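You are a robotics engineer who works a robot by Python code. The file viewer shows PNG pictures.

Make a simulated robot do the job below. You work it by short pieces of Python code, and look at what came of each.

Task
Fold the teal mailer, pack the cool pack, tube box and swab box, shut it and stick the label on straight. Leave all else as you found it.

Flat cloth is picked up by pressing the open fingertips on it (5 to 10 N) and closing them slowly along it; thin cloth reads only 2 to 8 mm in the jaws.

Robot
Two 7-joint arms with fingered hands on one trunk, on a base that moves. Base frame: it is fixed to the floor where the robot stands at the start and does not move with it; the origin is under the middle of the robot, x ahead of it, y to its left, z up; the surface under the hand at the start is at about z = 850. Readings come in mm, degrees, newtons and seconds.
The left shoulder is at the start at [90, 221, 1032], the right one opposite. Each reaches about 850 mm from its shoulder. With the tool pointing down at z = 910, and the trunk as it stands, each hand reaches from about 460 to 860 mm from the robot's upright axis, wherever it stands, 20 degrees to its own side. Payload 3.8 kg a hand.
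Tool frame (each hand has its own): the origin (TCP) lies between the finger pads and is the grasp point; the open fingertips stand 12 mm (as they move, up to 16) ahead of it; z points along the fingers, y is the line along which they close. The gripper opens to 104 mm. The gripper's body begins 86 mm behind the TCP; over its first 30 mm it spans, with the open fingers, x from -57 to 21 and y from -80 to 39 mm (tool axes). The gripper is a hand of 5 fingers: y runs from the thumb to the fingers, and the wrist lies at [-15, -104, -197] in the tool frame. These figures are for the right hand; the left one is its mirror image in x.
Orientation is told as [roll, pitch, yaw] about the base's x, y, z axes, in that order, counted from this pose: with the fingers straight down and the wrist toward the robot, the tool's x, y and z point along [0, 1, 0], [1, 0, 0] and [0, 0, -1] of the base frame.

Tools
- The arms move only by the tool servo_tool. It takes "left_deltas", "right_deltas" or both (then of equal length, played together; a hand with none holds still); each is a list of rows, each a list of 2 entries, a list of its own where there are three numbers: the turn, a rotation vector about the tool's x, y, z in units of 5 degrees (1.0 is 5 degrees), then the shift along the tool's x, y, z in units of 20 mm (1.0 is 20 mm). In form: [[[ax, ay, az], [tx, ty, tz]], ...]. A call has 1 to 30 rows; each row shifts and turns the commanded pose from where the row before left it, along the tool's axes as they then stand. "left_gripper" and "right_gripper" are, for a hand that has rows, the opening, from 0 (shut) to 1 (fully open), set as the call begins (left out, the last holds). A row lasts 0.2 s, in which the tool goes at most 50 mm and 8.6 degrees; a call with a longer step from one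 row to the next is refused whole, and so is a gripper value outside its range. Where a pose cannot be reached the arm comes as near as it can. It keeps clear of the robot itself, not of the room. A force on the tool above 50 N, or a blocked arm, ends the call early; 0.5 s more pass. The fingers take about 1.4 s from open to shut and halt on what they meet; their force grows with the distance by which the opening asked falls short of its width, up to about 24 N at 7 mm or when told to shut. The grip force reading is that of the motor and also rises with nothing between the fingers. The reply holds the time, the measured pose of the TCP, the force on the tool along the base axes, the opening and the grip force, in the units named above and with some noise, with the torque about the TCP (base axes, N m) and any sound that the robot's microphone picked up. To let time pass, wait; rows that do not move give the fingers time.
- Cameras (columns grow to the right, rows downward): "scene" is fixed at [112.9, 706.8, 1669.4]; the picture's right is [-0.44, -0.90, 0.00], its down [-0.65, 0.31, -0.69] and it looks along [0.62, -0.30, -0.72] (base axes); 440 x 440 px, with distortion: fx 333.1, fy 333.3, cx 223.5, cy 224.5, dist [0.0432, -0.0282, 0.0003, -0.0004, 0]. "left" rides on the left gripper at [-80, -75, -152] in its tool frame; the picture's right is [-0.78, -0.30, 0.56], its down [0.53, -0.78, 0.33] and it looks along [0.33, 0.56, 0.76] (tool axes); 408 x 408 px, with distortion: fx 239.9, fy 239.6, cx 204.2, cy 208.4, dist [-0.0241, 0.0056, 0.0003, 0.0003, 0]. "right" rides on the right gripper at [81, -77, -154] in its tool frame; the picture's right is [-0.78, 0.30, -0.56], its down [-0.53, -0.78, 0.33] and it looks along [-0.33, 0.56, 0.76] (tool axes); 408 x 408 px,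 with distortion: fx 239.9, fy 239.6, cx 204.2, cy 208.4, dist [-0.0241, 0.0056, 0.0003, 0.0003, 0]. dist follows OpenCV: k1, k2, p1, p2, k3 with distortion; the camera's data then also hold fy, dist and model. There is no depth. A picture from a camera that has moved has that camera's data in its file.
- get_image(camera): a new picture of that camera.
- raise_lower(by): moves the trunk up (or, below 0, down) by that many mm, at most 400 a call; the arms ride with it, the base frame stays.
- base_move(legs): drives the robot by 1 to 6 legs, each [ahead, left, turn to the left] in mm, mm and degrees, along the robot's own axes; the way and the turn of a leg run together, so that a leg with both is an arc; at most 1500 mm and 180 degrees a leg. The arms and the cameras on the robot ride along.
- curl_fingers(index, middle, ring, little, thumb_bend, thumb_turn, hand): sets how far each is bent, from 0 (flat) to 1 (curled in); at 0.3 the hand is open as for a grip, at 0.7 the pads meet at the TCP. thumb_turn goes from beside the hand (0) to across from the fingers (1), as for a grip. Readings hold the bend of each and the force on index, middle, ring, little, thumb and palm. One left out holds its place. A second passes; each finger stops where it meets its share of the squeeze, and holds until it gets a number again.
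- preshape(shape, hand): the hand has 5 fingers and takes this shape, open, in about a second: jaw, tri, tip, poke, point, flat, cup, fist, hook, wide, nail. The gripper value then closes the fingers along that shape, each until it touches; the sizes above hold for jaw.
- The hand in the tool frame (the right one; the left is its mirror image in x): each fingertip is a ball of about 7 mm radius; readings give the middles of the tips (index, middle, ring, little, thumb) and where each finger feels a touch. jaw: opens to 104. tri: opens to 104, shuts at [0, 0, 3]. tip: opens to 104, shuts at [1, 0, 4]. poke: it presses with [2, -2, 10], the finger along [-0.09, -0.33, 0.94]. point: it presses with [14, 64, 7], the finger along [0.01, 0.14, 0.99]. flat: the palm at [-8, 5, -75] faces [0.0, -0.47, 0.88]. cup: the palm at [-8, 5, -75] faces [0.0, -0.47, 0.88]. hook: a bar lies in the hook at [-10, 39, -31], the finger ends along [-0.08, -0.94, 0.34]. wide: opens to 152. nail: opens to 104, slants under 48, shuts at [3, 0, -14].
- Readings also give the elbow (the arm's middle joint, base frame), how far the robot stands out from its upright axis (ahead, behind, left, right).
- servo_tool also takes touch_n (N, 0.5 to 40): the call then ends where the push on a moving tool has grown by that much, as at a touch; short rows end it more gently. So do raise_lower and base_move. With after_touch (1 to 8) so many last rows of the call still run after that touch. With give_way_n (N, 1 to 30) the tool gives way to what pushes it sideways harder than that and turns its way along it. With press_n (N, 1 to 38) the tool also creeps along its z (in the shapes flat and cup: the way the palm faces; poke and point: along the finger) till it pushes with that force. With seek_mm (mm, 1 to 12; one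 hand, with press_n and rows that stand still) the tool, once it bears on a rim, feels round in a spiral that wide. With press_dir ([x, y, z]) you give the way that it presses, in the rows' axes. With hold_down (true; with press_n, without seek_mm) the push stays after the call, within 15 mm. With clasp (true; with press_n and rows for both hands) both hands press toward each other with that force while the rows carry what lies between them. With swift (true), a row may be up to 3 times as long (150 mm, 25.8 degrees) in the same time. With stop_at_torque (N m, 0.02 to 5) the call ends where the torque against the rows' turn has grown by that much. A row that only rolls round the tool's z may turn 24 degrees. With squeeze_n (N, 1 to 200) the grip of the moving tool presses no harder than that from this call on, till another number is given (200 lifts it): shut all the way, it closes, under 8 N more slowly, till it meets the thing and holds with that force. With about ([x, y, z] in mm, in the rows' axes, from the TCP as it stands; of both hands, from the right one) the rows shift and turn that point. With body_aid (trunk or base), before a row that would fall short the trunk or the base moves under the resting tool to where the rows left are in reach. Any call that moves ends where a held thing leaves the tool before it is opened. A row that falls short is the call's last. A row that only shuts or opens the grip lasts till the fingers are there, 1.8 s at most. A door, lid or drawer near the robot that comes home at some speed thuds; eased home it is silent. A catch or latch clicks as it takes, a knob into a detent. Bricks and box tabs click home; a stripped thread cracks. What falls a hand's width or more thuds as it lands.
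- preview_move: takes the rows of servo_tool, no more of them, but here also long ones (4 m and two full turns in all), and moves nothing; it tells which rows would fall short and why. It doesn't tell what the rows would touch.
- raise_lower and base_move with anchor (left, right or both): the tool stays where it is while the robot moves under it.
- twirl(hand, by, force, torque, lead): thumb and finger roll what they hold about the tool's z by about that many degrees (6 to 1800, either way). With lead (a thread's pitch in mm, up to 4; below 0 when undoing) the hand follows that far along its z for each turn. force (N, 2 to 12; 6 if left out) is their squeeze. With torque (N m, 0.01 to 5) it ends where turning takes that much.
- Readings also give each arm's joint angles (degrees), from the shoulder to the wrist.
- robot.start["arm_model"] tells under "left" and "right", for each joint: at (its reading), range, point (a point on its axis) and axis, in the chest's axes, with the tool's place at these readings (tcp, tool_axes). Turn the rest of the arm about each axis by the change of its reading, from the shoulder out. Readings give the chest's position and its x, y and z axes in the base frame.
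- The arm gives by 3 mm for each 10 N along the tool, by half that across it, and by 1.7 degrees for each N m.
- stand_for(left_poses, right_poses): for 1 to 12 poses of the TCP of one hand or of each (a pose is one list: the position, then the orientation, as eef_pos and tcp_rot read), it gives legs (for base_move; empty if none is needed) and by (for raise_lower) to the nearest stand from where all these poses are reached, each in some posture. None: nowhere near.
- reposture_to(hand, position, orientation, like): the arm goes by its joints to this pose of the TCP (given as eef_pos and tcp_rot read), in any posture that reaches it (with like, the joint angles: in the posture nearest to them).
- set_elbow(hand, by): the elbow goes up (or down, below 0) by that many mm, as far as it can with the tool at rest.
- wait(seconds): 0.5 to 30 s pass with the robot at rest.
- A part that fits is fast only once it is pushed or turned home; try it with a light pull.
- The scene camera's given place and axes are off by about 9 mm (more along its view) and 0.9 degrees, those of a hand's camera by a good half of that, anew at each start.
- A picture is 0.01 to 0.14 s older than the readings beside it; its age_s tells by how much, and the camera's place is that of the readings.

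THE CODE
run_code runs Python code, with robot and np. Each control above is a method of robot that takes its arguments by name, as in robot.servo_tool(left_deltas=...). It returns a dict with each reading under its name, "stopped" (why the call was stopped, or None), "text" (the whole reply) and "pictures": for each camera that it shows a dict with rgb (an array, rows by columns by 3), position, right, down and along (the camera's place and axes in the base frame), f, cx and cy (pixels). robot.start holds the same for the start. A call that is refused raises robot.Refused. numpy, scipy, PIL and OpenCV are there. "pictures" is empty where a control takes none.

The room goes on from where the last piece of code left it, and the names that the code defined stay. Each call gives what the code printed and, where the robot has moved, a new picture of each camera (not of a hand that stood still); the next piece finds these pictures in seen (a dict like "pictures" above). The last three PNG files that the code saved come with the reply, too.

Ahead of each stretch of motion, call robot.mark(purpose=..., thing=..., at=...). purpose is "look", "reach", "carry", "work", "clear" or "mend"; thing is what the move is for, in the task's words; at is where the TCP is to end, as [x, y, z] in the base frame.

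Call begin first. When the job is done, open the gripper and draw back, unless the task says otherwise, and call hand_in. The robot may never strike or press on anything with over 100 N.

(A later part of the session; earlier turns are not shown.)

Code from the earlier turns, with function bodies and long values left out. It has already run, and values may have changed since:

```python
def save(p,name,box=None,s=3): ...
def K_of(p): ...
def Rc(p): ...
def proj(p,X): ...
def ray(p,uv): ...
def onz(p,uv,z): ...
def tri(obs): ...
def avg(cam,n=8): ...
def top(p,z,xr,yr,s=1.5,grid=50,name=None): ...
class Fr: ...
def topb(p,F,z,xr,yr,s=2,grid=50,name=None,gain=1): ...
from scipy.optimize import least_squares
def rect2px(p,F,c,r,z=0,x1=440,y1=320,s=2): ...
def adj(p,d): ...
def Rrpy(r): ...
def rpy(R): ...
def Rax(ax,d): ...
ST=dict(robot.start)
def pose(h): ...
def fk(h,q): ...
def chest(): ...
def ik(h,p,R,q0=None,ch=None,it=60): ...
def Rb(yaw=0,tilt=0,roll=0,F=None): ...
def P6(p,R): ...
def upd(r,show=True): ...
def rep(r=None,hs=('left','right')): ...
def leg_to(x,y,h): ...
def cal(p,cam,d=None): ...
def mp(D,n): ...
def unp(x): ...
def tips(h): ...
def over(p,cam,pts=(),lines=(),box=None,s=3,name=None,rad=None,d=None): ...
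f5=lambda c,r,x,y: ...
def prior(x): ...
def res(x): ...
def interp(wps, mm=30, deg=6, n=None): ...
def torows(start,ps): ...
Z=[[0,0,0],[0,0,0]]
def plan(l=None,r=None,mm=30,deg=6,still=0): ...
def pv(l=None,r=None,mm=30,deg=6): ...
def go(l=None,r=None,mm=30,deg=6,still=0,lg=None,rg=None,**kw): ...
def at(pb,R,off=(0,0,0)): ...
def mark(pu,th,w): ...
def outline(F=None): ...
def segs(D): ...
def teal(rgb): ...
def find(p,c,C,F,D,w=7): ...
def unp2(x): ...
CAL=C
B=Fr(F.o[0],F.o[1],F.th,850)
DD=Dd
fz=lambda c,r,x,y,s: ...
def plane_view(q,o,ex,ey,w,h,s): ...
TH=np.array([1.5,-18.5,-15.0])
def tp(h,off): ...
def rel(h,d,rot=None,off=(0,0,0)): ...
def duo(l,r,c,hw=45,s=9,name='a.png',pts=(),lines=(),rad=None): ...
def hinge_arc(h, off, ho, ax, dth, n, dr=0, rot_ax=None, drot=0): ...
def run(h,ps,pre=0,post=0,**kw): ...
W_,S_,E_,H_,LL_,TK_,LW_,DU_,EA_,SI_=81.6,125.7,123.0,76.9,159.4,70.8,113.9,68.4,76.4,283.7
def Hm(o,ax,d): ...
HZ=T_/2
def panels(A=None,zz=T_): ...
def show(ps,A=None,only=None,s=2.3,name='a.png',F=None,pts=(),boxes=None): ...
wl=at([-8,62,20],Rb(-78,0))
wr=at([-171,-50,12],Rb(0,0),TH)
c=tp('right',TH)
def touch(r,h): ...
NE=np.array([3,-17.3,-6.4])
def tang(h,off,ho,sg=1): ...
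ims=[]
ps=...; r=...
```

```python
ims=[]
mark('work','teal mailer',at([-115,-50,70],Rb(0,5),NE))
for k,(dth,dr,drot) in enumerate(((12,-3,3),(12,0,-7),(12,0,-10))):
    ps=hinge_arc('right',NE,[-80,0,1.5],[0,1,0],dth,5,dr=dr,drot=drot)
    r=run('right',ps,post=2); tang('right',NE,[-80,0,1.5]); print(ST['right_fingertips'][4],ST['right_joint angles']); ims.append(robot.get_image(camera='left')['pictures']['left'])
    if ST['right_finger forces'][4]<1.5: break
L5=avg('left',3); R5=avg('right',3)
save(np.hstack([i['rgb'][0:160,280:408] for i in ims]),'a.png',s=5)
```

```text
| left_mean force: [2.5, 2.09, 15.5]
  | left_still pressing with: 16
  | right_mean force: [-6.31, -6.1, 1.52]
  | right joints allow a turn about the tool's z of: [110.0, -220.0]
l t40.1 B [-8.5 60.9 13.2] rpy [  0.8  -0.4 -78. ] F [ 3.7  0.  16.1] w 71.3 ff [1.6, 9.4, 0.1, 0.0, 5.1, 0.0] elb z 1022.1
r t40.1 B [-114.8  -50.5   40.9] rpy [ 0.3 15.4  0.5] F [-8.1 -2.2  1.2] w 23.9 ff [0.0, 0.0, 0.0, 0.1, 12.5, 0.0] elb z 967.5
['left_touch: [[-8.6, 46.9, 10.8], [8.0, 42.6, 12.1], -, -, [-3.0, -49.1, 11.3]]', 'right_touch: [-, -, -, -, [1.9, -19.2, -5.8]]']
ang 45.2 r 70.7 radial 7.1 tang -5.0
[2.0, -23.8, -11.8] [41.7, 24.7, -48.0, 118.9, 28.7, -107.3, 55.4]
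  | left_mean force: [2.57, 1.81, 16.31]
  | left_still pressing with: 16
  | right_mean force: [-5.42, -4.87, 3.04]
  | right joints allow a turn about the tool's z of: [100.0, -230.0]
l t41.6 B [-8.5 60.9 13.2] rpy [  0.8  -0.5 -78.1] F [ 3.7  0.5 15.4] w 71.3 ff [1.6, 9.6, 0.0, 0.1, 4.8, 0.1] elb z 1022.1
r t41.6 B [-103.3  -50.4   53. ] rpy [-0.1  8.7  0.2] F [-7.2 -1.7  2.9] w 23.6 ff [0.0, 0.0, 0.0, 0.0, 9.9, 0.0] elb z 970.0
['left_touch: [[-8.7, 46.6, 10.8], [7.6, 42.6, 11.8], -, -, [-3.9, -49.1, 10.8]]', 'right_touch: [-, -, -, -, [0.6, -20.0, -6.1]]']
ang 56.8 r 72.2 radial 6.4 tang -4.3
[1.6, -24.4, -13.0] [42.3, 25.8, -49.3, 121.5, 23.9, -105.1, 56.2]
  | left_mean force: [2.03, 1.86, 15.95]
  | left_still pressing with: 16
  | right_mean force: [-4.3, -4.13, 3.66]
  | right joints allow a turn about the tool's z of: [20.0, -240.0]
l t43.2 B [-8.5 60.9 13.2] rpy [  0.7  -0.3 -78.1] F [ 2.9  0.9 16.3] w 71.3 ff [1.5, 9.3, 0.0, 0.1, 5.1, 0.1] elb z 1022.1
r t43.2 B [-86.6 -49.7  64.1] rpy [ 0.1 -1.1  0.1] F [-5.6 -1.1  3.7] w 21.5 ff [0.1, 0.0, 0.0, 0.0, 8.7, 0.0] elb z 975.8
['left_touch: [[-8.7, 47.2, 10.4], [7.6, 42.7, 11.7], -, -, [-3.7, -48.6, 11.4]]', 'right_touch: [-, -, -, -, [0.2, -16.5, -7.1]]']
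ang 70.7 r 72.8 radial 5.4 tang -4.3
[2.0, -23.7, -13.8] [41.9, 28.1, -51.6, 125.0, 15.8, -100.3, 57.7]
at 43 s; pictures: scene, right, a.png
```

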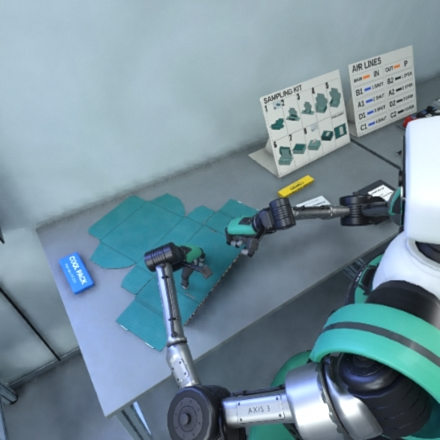

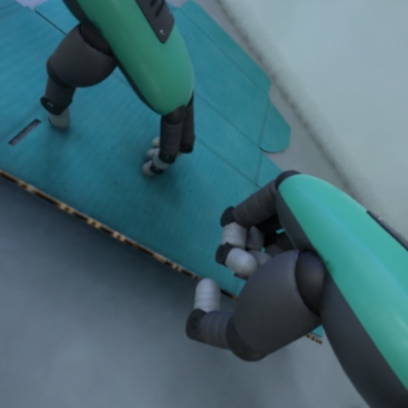

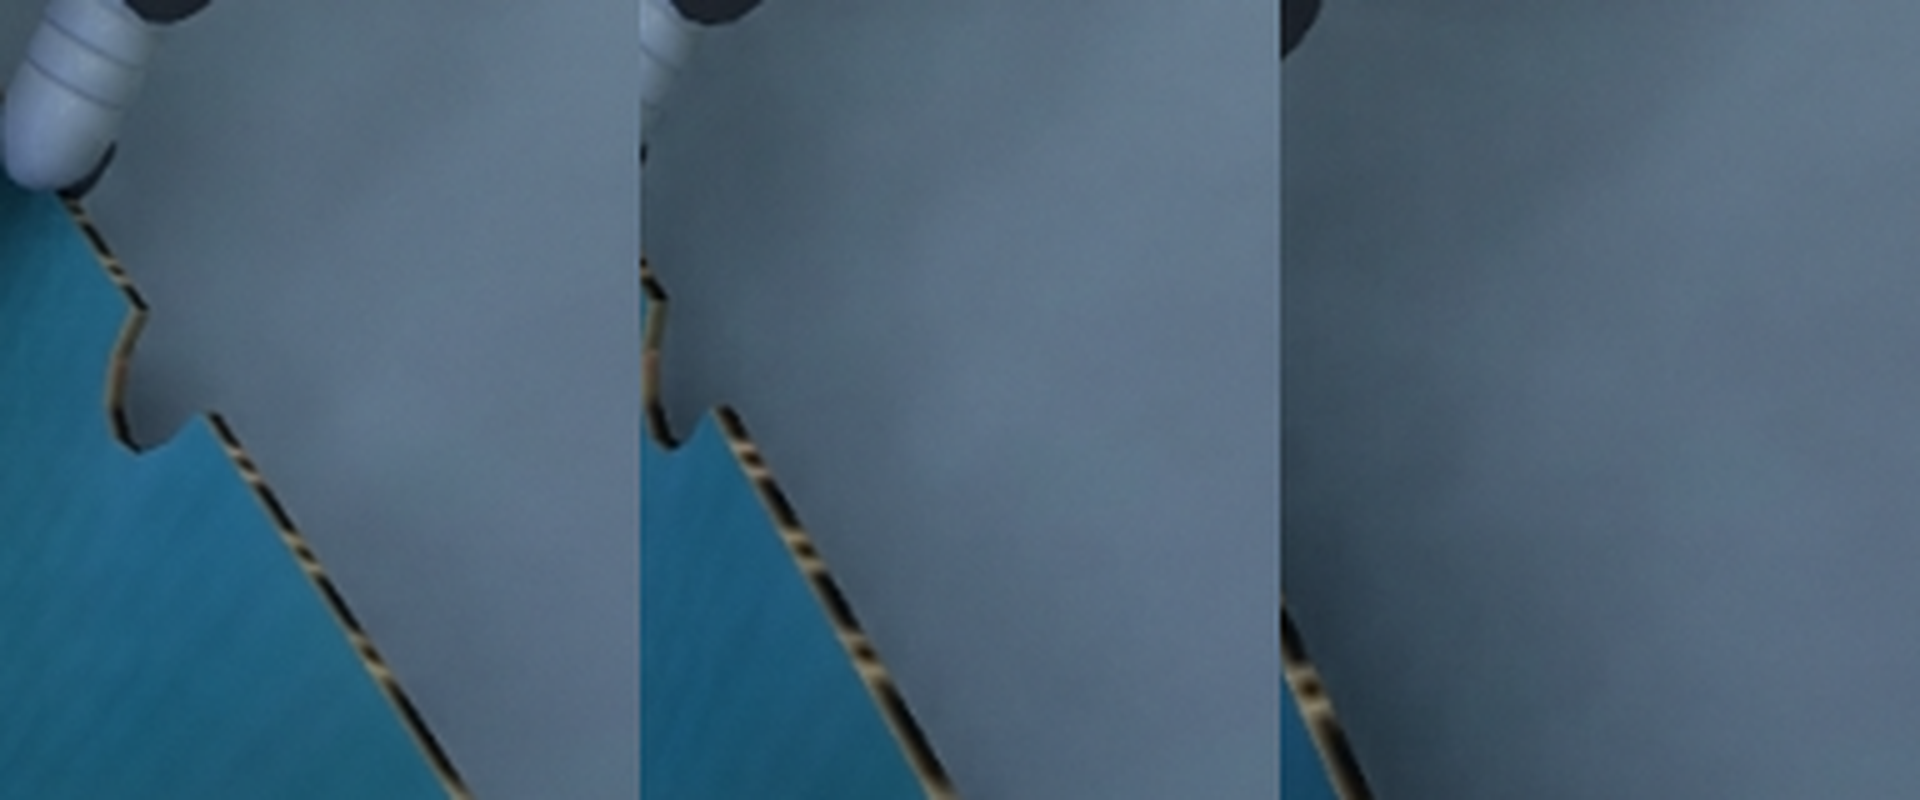

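```python
ps=hinge_arc('right',NE,[-80,0,1.5],[0,1,0],37,10,dr=-3,drot=0)
mark('work','teal mailer',ps[-1])
r=run('right',ps,post=2); tang('right',NE,[-80,0,1.5]); L6=avg('left',2); R6=avg('right',2)
ps=hinge_arc('right',NE,[-80,0,1.5],[0,1,0],-22,5,dr=8,drot=0)
r=run('right',ps,post=2); tang('right',NE,[-80,0,1.5]); L7=avg('left',3); R7=avg('right',3)
B=Fr(*(B.w([1.7,0,0])[:2]),B.th,850)
show([(L6,'left'),(R6,'right')],dict(front=108),name='a.png'); show([(L7,'left'),(R7,'right')],dict(front=90),name='b.png')
```

```text
| left_mean force: [1.86, 1.69, 16.39]
  | left_still pressing with: 16
  | right_mean force: [-2.93, -1.14, 2.29]
  | right joints allow a turn about the tool's z of: [30.0, -220.0]
l t45.7 B [-8.  61.5 15.2] rpy [  0.7  -0.3 -78.1] F [ 2.2 -0.2 17.2] w 71.4 ff [1.4, 9.7, 0.0, 0.1, 5.5, 0.0] elb z 1022.1
r t45.7 B [-41.7 -51.4  60.6] rpy [-0.  -1.1  0.1] F [-3.1  0.5  2. ] w 20.9 ff [0.1, 0.1, 0.0, 0.0, 3.3, 0.0] elb z 980.5
['left_touch: [[-8.5, 47.7, 10.5], [8.0, 42.8, 12.3], -, -, [-2.8, -49.9, 10.6]]', 'right_touch: [-, -, -, -, [-1.7, -16.1, -7.1]]']
ang 107.8 r 68.4 radial 1.2 tang -3.7
  | left_mean force: [1.4, 1.72, 16.95]
  | left_still pressing with: 16
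  | right_mean force: [-0.84, -0.6, -1.0]
  | right joints allow a turn about the tool's z of: [20.0, -230.0]
l t47.2 B [-7.9 61.4 15.2] rpy [  0.7  -0.3 -78.1] F [ 2.9 -0.8 16.6] w 71.3 ff [1.5, 9.5, 0.1, 0.0, 5.7, 0.0] elb z 1021.0
r t47.2 B [-67.2 -50.8  70.5] rpy [-0.1 -1.2  0.1] F [-1.2 -0.3  0.6] w 21.3 ff [0.0, 0.0, 0.0, 0.0, 1.3, 0.0] elb z 979.8
['left_touch: [[-9.2, 47.2, 10.9], [7.5, 42.6, 12.0], -, -, [-2.5, -49.1, 11.0]]', 'right_touch: [-, -, -, -, [-1.9, -15.5, -7.3]]']
ang 86.5 r 75.2 radial -0.9 tang -1.1
at 47 s; pictures: scene, right, a.png, b.png
```

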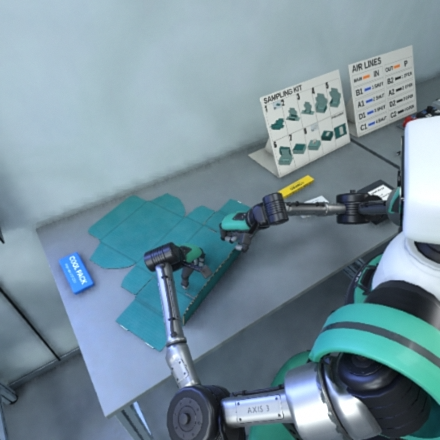

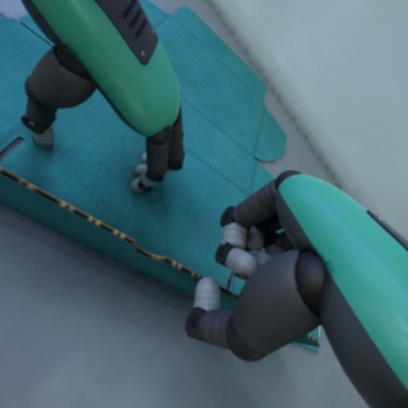

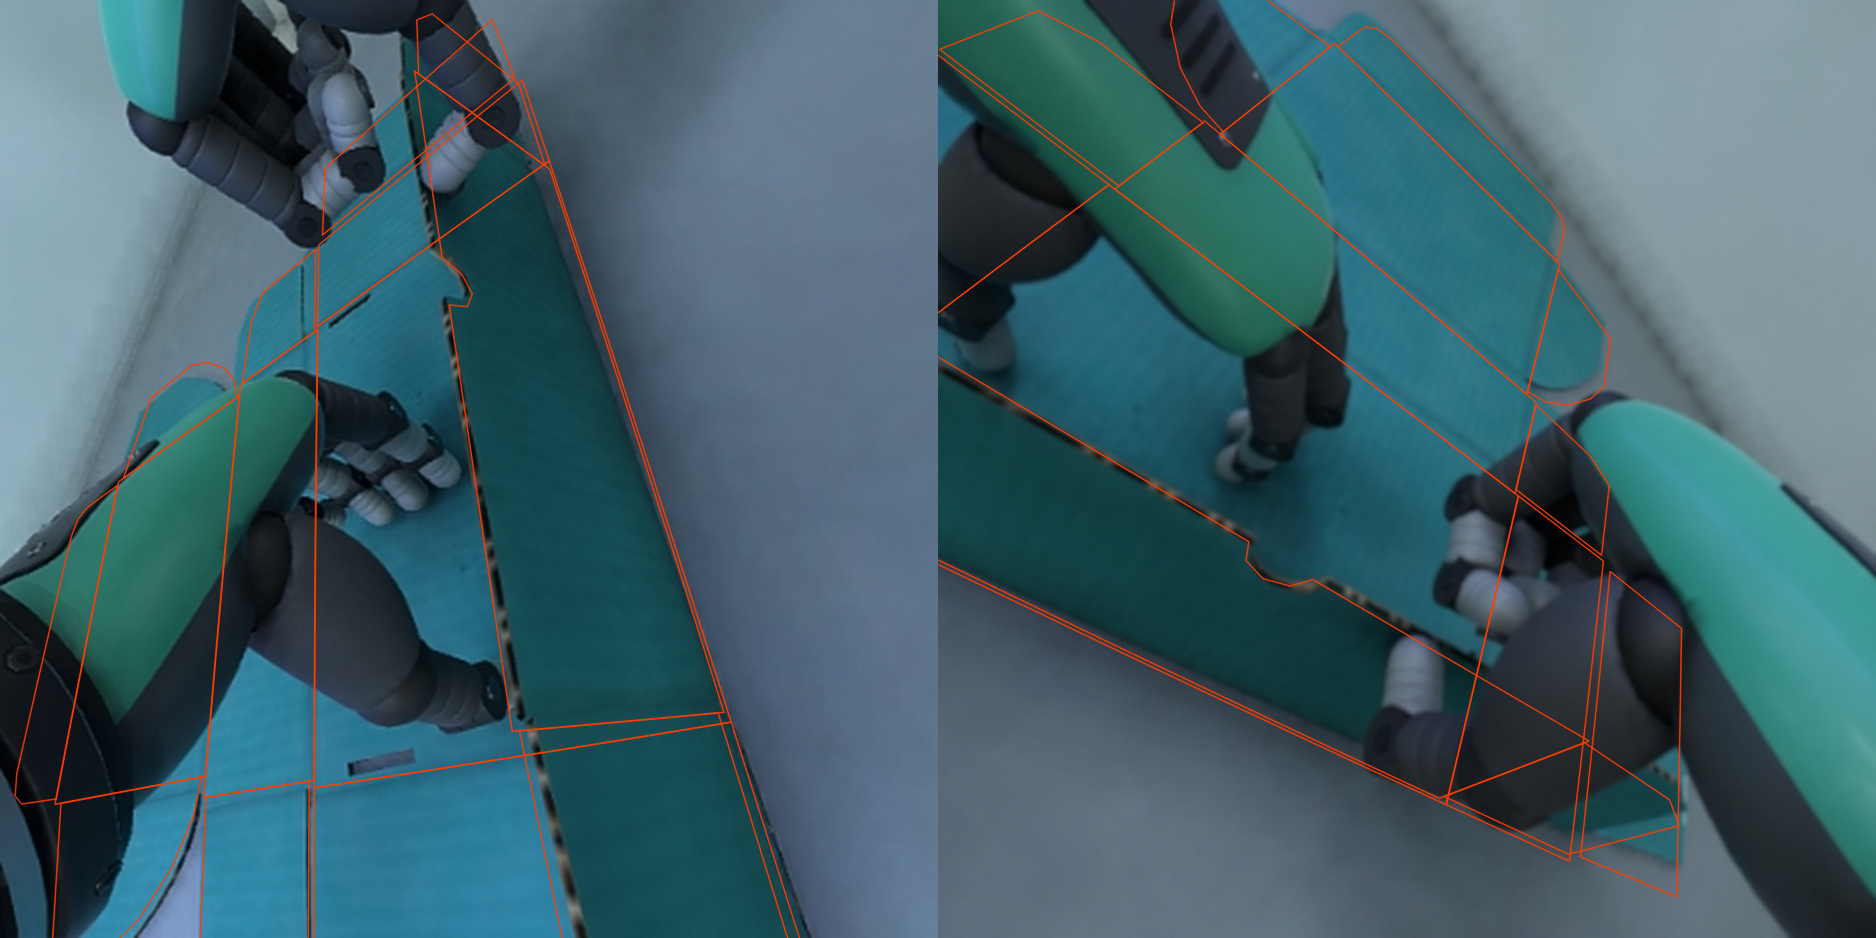

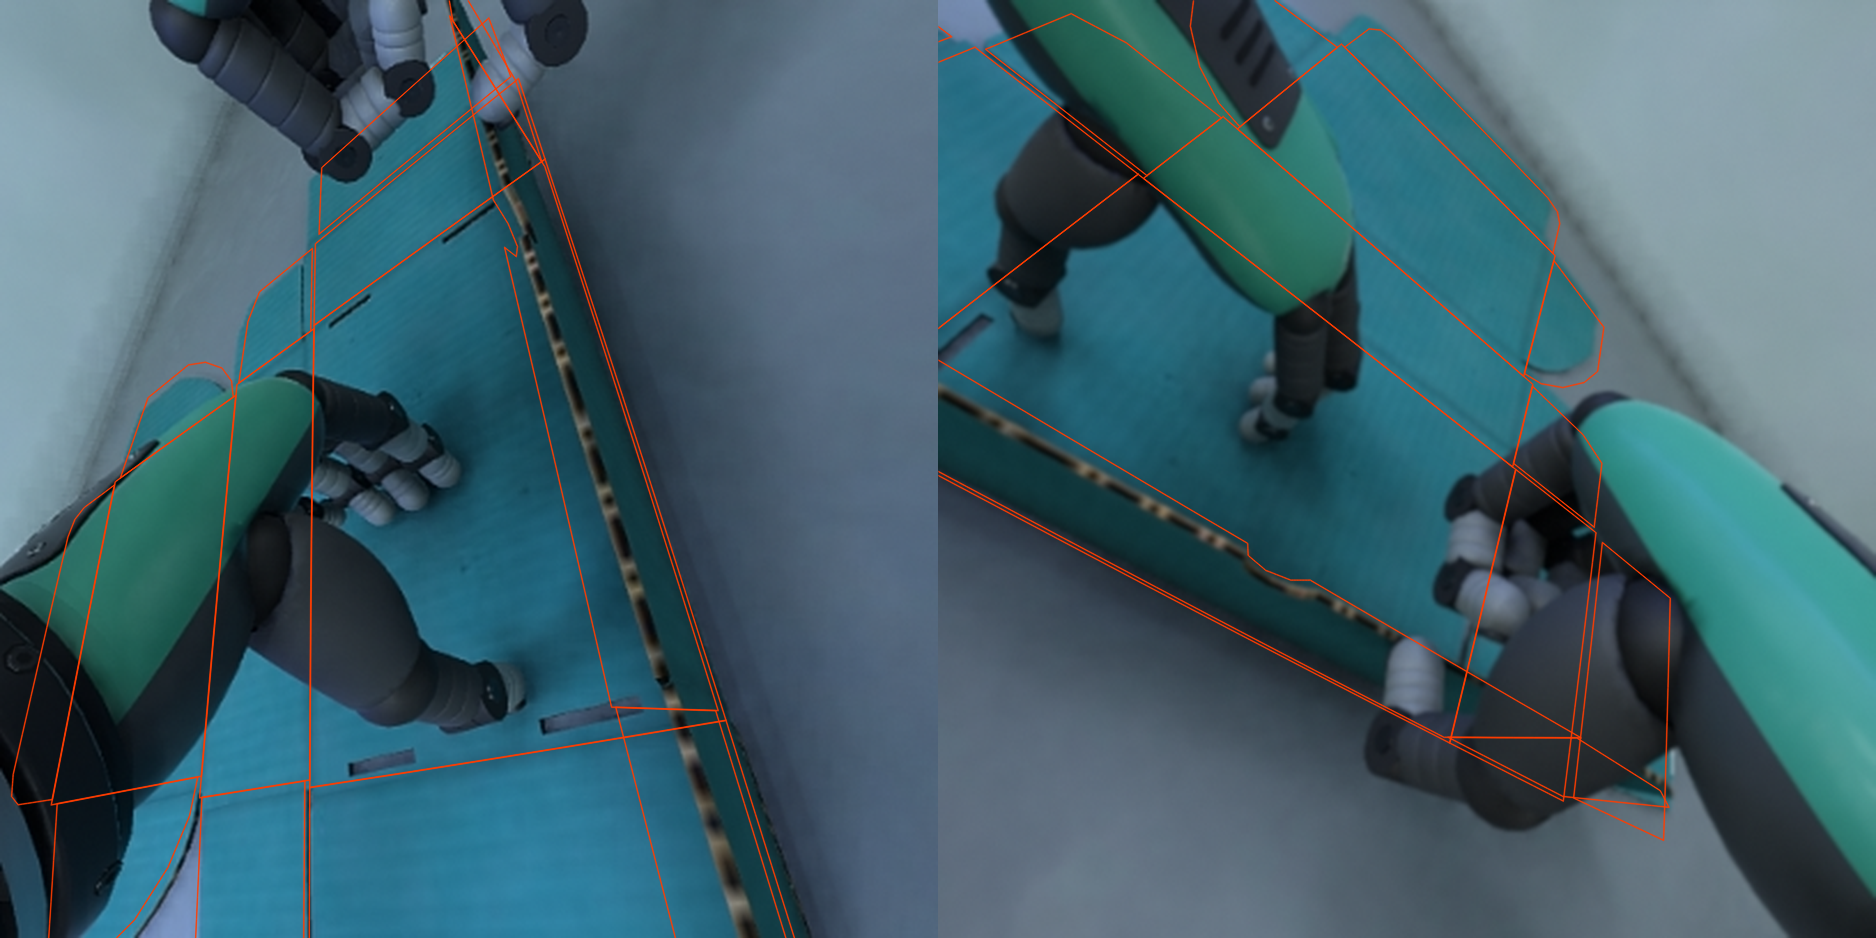

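```python
def track(views,use=None,F0=None,w=(9,4),verbose=True):
    F=F0 or B; x=np.array([F.o[0],F.o[1],F.th])
    for ww in w:
        F=Fr(*x,853); eo=[[o for o in find(p,c,CAL,F,DD,ww) if use is None or o[0] in use] for p,c in views]; sg=segs(DD)
        def rs(x):
            F=Fr(*x,853); r=[]
            for (p,c),o in zip(views,eo):
                q=cal(p,c)
                for i,t,uv in o:
                    a,b=np.array(sg[i][1],float),np.array(sg[i][2],float); A=a*(1-t)+b*t; d=(b-a)/np.linalg.norm(b-a)
                    u0=proj(q,F.w([*A,0])); dd=proj(q,F.w([*(A+d),0]))-u0; dd/=np.linalg.norm(dd); e=uv-u0; r.append((e[0]*dd[1]-e[1]*dd[0])/0.6)
            return r+list((x-x_)/[10,10,3])
        x_=x.copy(); s=least_squares(rs,x,loss='cauchy'); x=s.x
    F=Fr(*x,850)
    if verbose: print('n',[len(o) for o in eo],'cost %.1f'%s.cost,'shift',np.round(B.l(F.o),1),'dth %.2f'%(F.th-B.th))
    return F
FRONT={4,5,9,13,17,21}; ALL=set(range(23))
mark('work','teal mailer',at([17,62,14],Rb(-78,0)))
r=go(None,[rel('right',[-16,0,-8])],mm=8,still=1)
r=go([rel('left',[0,0,14]),rel('left',[26,0,14]),rel('left',[26,0,6])],None,mm=9)
r=upd(robot.servo_tool(left_deltas=[Z]*6,press_n=16,hold_down=True))
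L7=avg('left',3); R7=avg('right',3); S7=avg('scene',3)
B=track([(L7,'left'),(R7,'right'),(S7,'scene')],ALL-FRONT)
show([(L7,'left'),(R7,'right')],dict(front=78),name='b.png')
```

```text
| left_still pressing with: 16
  | right joints allow a turn about the tool's z of: [20.0, -240.0]
l t48.1 B [-9.6 61.4 15.2] rpy [  0.7  -0.3 -78.1] F [ 2.   0.7 17. ] w 71.3 ff [1.5, 9.8, 0.0, 0.0, 5.3, 0.0] elb z 1021.0
r t48.1 B [-84.  -50.9  62. ] rpy [-0.1 -1.2  0.1] F [-1.   0.1  0. ] w 20.5 ff [0.1, 0.0, 0.0, 0.1, 0.8, 0.0] elb z 972.3
  err right [ 0.9 -0.1 -0.5] 0.0
  | left joints allow a turn about the tool's z of: [70.0, -130.0]
l t49.8 B [15.3 62.4 15.3] rpy [  0.4  -0.1 -78.1] F [-0.1  0.6  5.5] w 71.8 ff [2.6, 3.8, 0.0, 0.1, 0.1, 0.1] elb z 1026.9
r t49.8 B [-83.3 -50.7  62. ] rpy [-0.1 -1.2  0.1] F [-0.5 -1.  -0.9] w 20.8 ff [0.0, 0.0, 0.0, 0.0, 0.5, 0.0] elb z 974.7
  err left [-1.2  1.  -5.9] 0.4
  | left_mean force: [-1.02, 0.46, 15.04]
  | left_still pressing with: 16
  | right_mean force: [-0.05, -0.24, 0.09]
  | left joints allow a turn about the tool's z of: [70.0, -130.0]
l t51.5 B [15.8 62.3 15.4] rpy [  0.8  -0.4 -78.1] F [-0.9  1.  15.7] w 75.4 ff [0.0, 11.1, 0.0, 0.0, 5.5, 0.0] elb z 1027.1
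r t51.5 B [-84.  -50.9  62.1] rpy [-0.1 -1.3  0.1] F [-0.3 -0.4 -0.9] w 20.8 ff [0.0, 0.1, 0.1, 0.1, 0.4, 0.0] elb z 970.8
n [14, 17, 28] cost 14.2 shift [6.3 0.  0. ] dth 1.90
at 51 s; pictures: scene, right, left, b.png
```

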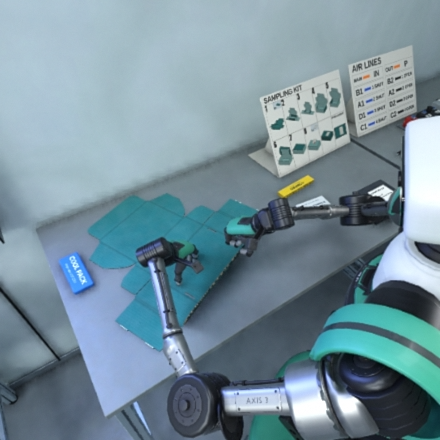

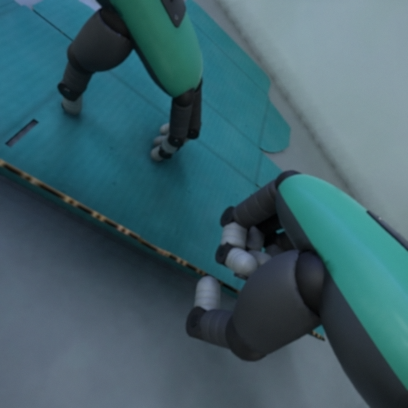

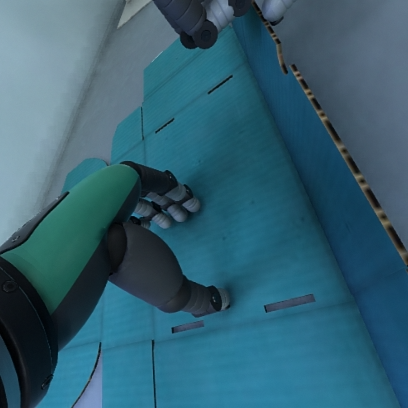

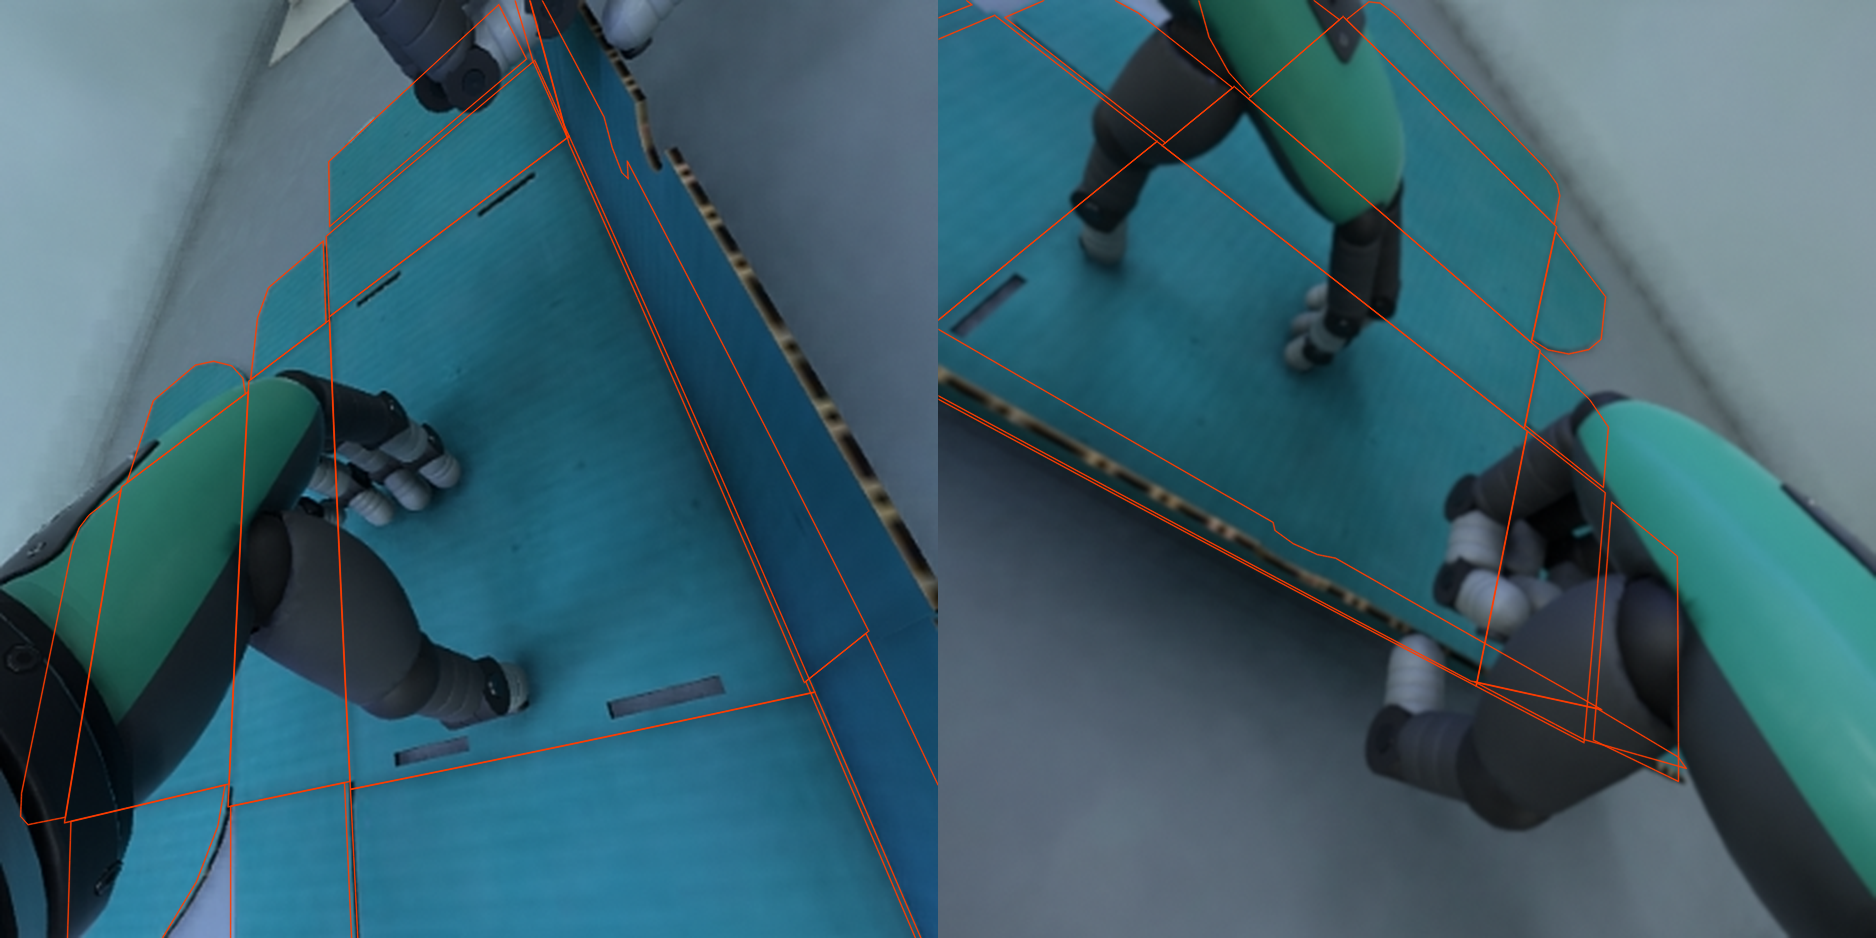

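```python
def wallpt(th,r,b,sg=-1,offn=9.5):
    t=np.radians(th); e=np.array([sg*np.cos(t),0,np.sin(t)]); n=np.array([-sg*np.sin(t),0,np.cos(t)])
    return np.array([sg*W_,b,HZ])+r*e-offn*n
TH2=np.array([1.8,-21,-14.5])
print(tp('right',TH2),wallpt(68,66,-48))
Rr=pose('right')[1]
ps=[at(wallpt(th,66,-48),Rr,TH2) for th in np.linspace(72,137,12)]
mark('work','teal mailer',ps[-1])
r=run('right',ps,post=5); tang('right',TH2,[-W_,0,HZ]); L6=avg('left',2); R6=avg('right',2)
ps=[at(wallpt(th,66,-48),Rr,TH2) for th in np.linspace(127,80,6)]
r=run('right',ps,post=2); tang('right',TH2,[-W_,0,HZ]); L7=avg('left',3); R7=avg('right',3)
show([(L6,'left'),(R6,'right')],dict(front=135),name='a.png'); show([(L7,'left'),(R7,'right')],dict(front=90),name='b.png')
```

```text
[-113.1241004   -45.42694415   76.11667097] [-115.13228178  -48.           59.13537176]
  | left_mean force: [0.85, 1.29, 15.47]
  | left_still pressing with: 16
  | right_mean force: [-3.75, -3.33, 2.12]
  | right joints allow a turn about the tool's z of: [40.0, -210.0]
l t55.4 B [11.9 62.1 13.2] rpy [  0.9  -0.7 -79.9] F [ 0.6 -0.  14.3] w 71.7 ff [0.1, 11.9, 0.0, 0.0, 2.7, 0.0] elb z 1026.7
r t55.4 B [-21.5 -49.7  39.6] rpy [ 0.  -1.2 -1.8] F [-4.2 -0.8  2.3] w 21.9 ff [0.0, 0.0, 0.0, 0.1, 5.0, 0.0] elb z 976.9
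['left_touch: [-, [7.2, 44.7, 11.9], -, -, [-3.9, -49.4, 11.9]]', 'right_touch: [-, -, -, -, [-2.3, -17.2, -5.9]]']
ang 126.7 r 65.1 radial -1.3 tang -5.2
  | left_mean force: [0.88, -0.49, 15.03]
  | left_still pressing with: 16
  | right_mean force: [-0.09, 0.72, 1.39]
  | right joints allow a turn about the tool's z of: [30.0, -230.0]
l t57.4 B [12.1 61.6 13.2] rpy [  0.8  -0.6 -80. ] F [ 0.3 -0.7 15.4] w 73.8 ff [0.3, 10.6, 0.0, 0.0, 4.2, 0.1] elb z 1026.6
r t57.4 B [-78.  -51.   50.9] rpy [ 0.  -1.5 -1.9] F [-0.2  0.7  3. ] w 20.9 ff [2.2, 0.1, 0.0, 0.0, 0.0, 0.0] elb z 972.8
['left_touch: [[-10.0, 46.1, 12.0], [6.2, 45.0, 11.9], -, -, [-3.8, -51.9, 11.5]]', 'right_touch: [[5.4, -5.8, -28.5], -, -, -, -]']
ang 74.4 r 65.8 radial 1.3 tang 0.7
at 57 s; pictures: scene, right, a.png, b.png
```

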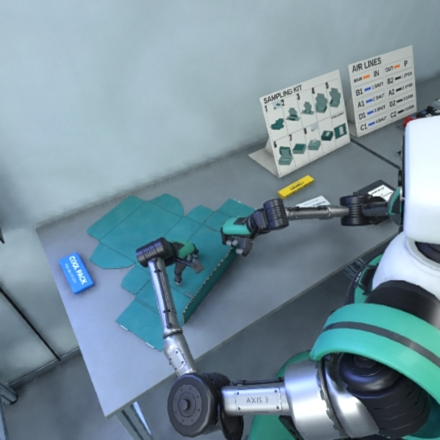

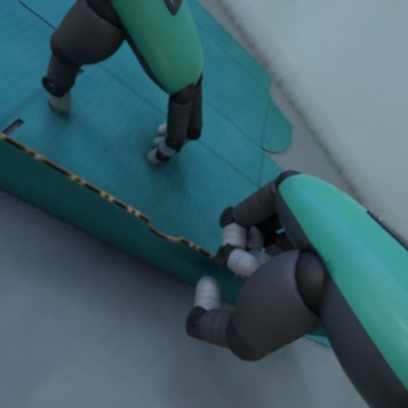

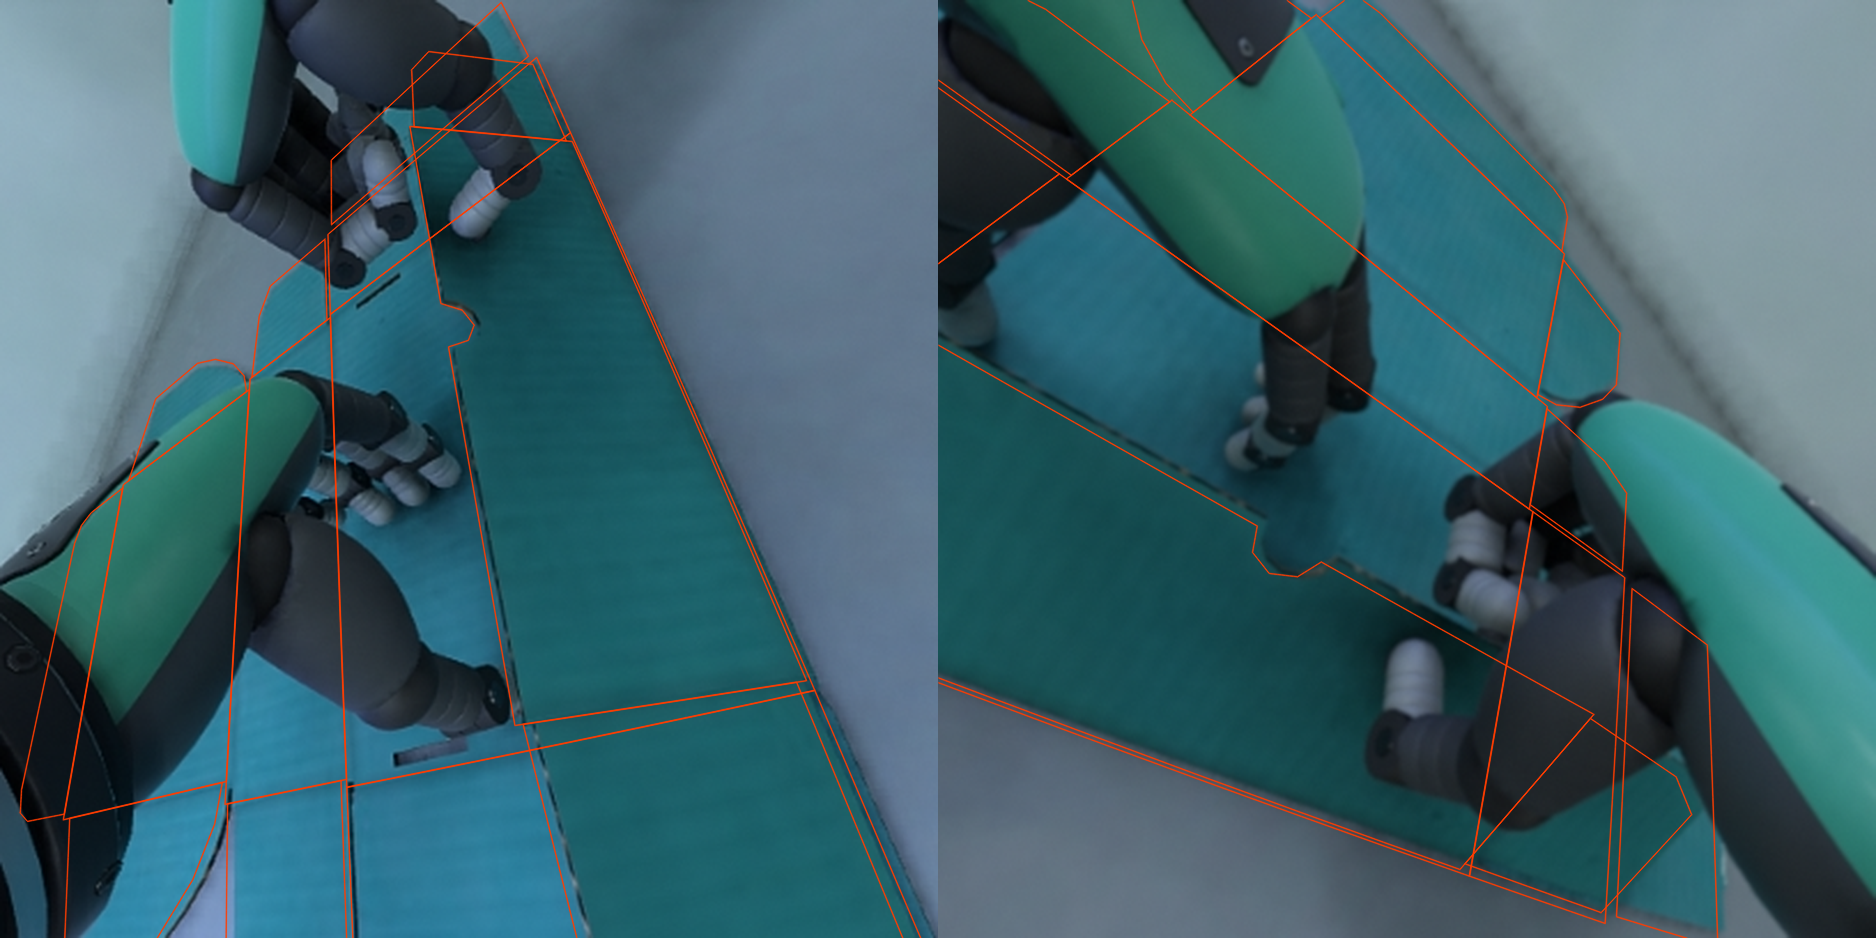

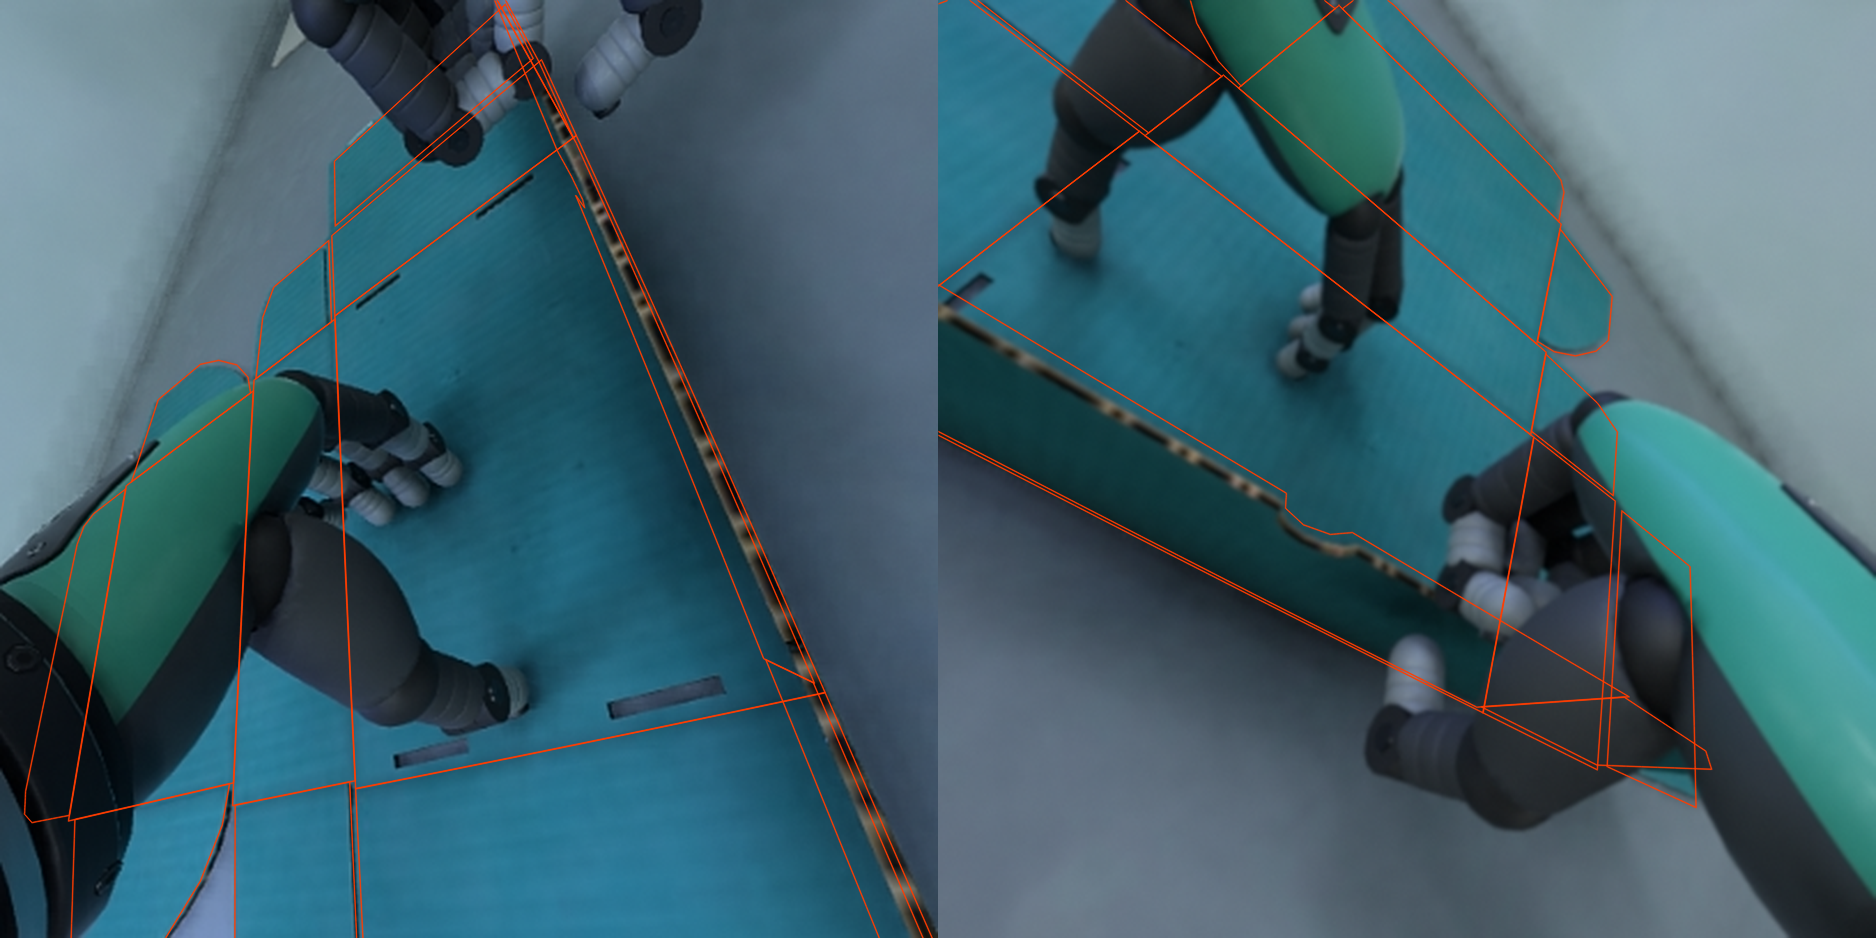

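```python
wr=at([120,-150,110],Rb(-12,5))
mark('reach','teal mailer',wr)
r=go(None,[rel('right',[0,0,45]),wr],mm=30)
wl=rel('left',[-110,0,0]); mark('work','teal mailer',wl)
r=go([wl],None,mm=12,press_n=10,hold_down=True,still=1)
L7=avg('left',3); R7=avg('right',3); S7=avg('scene',3)
B=Fr(*(B.w([-110,0,0])[:2]),B.th,850)
B=track([(L7,'left'),(R7,'right'),(S7,'scene')],ALL-FRONT,w=(14,6,4))
show([(L7,'left'),(R7,'right')],dict(front=86),name='b.png')
```

```text
| left_still pressing with: 16
  | right joints allow a turn about the tool's z of: [80.0, -100.0]
l t60.3 B [12.  60.5 14.3] rpy [  0.9  -0.4 -80.1] F [ 1.4 -2.3 15.7] w 71.8 ff [0.0, 9.7, 0.1, 0.0, 5.8, 0.0] elb z 1022.9
r t60.3 B [ 119.3 -148.8  109.3] rpy [ -0.3  -4.7 -11.9] F [ 0.6  0.4 -0.3] w 20.6 ff [0.1, 0.0, 0.1, 0.0, 0.0, 0.0] elb z 1033.5
  err right [-0.7  1.2 -0.7] 0.4
  | left_still pressing with: 10
  | left joints allow a turn about the tool's z of: [160.0, -110.0]
l t63.0 B [-97.   62.7  14.6] rpy [  0.8  -0.5 -79.8] F [ 4.3  0.7 11.2] w 71.5 ff [0.0, 8.7, 0.1, 0.1, 3.0, 0.0] elb z 1014.4
r t63.0 B [ 121.6 -148.8  107.3] rpy [ -0.3  -4.7 -11.9] F [0.1 0.1 0.2] w 20.6 ff [0.0, 0.1, 0.0, 0.0, 0.0, 0.0] elb z 1035.6
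  err left [1.  2.2 0.3] 0.3
n [1, 2, 9] cost 0.1 shift [ 4.4 -2.4  0. ] dth 0.66
at 63 s; pictures: scene, right, left, b.png
```

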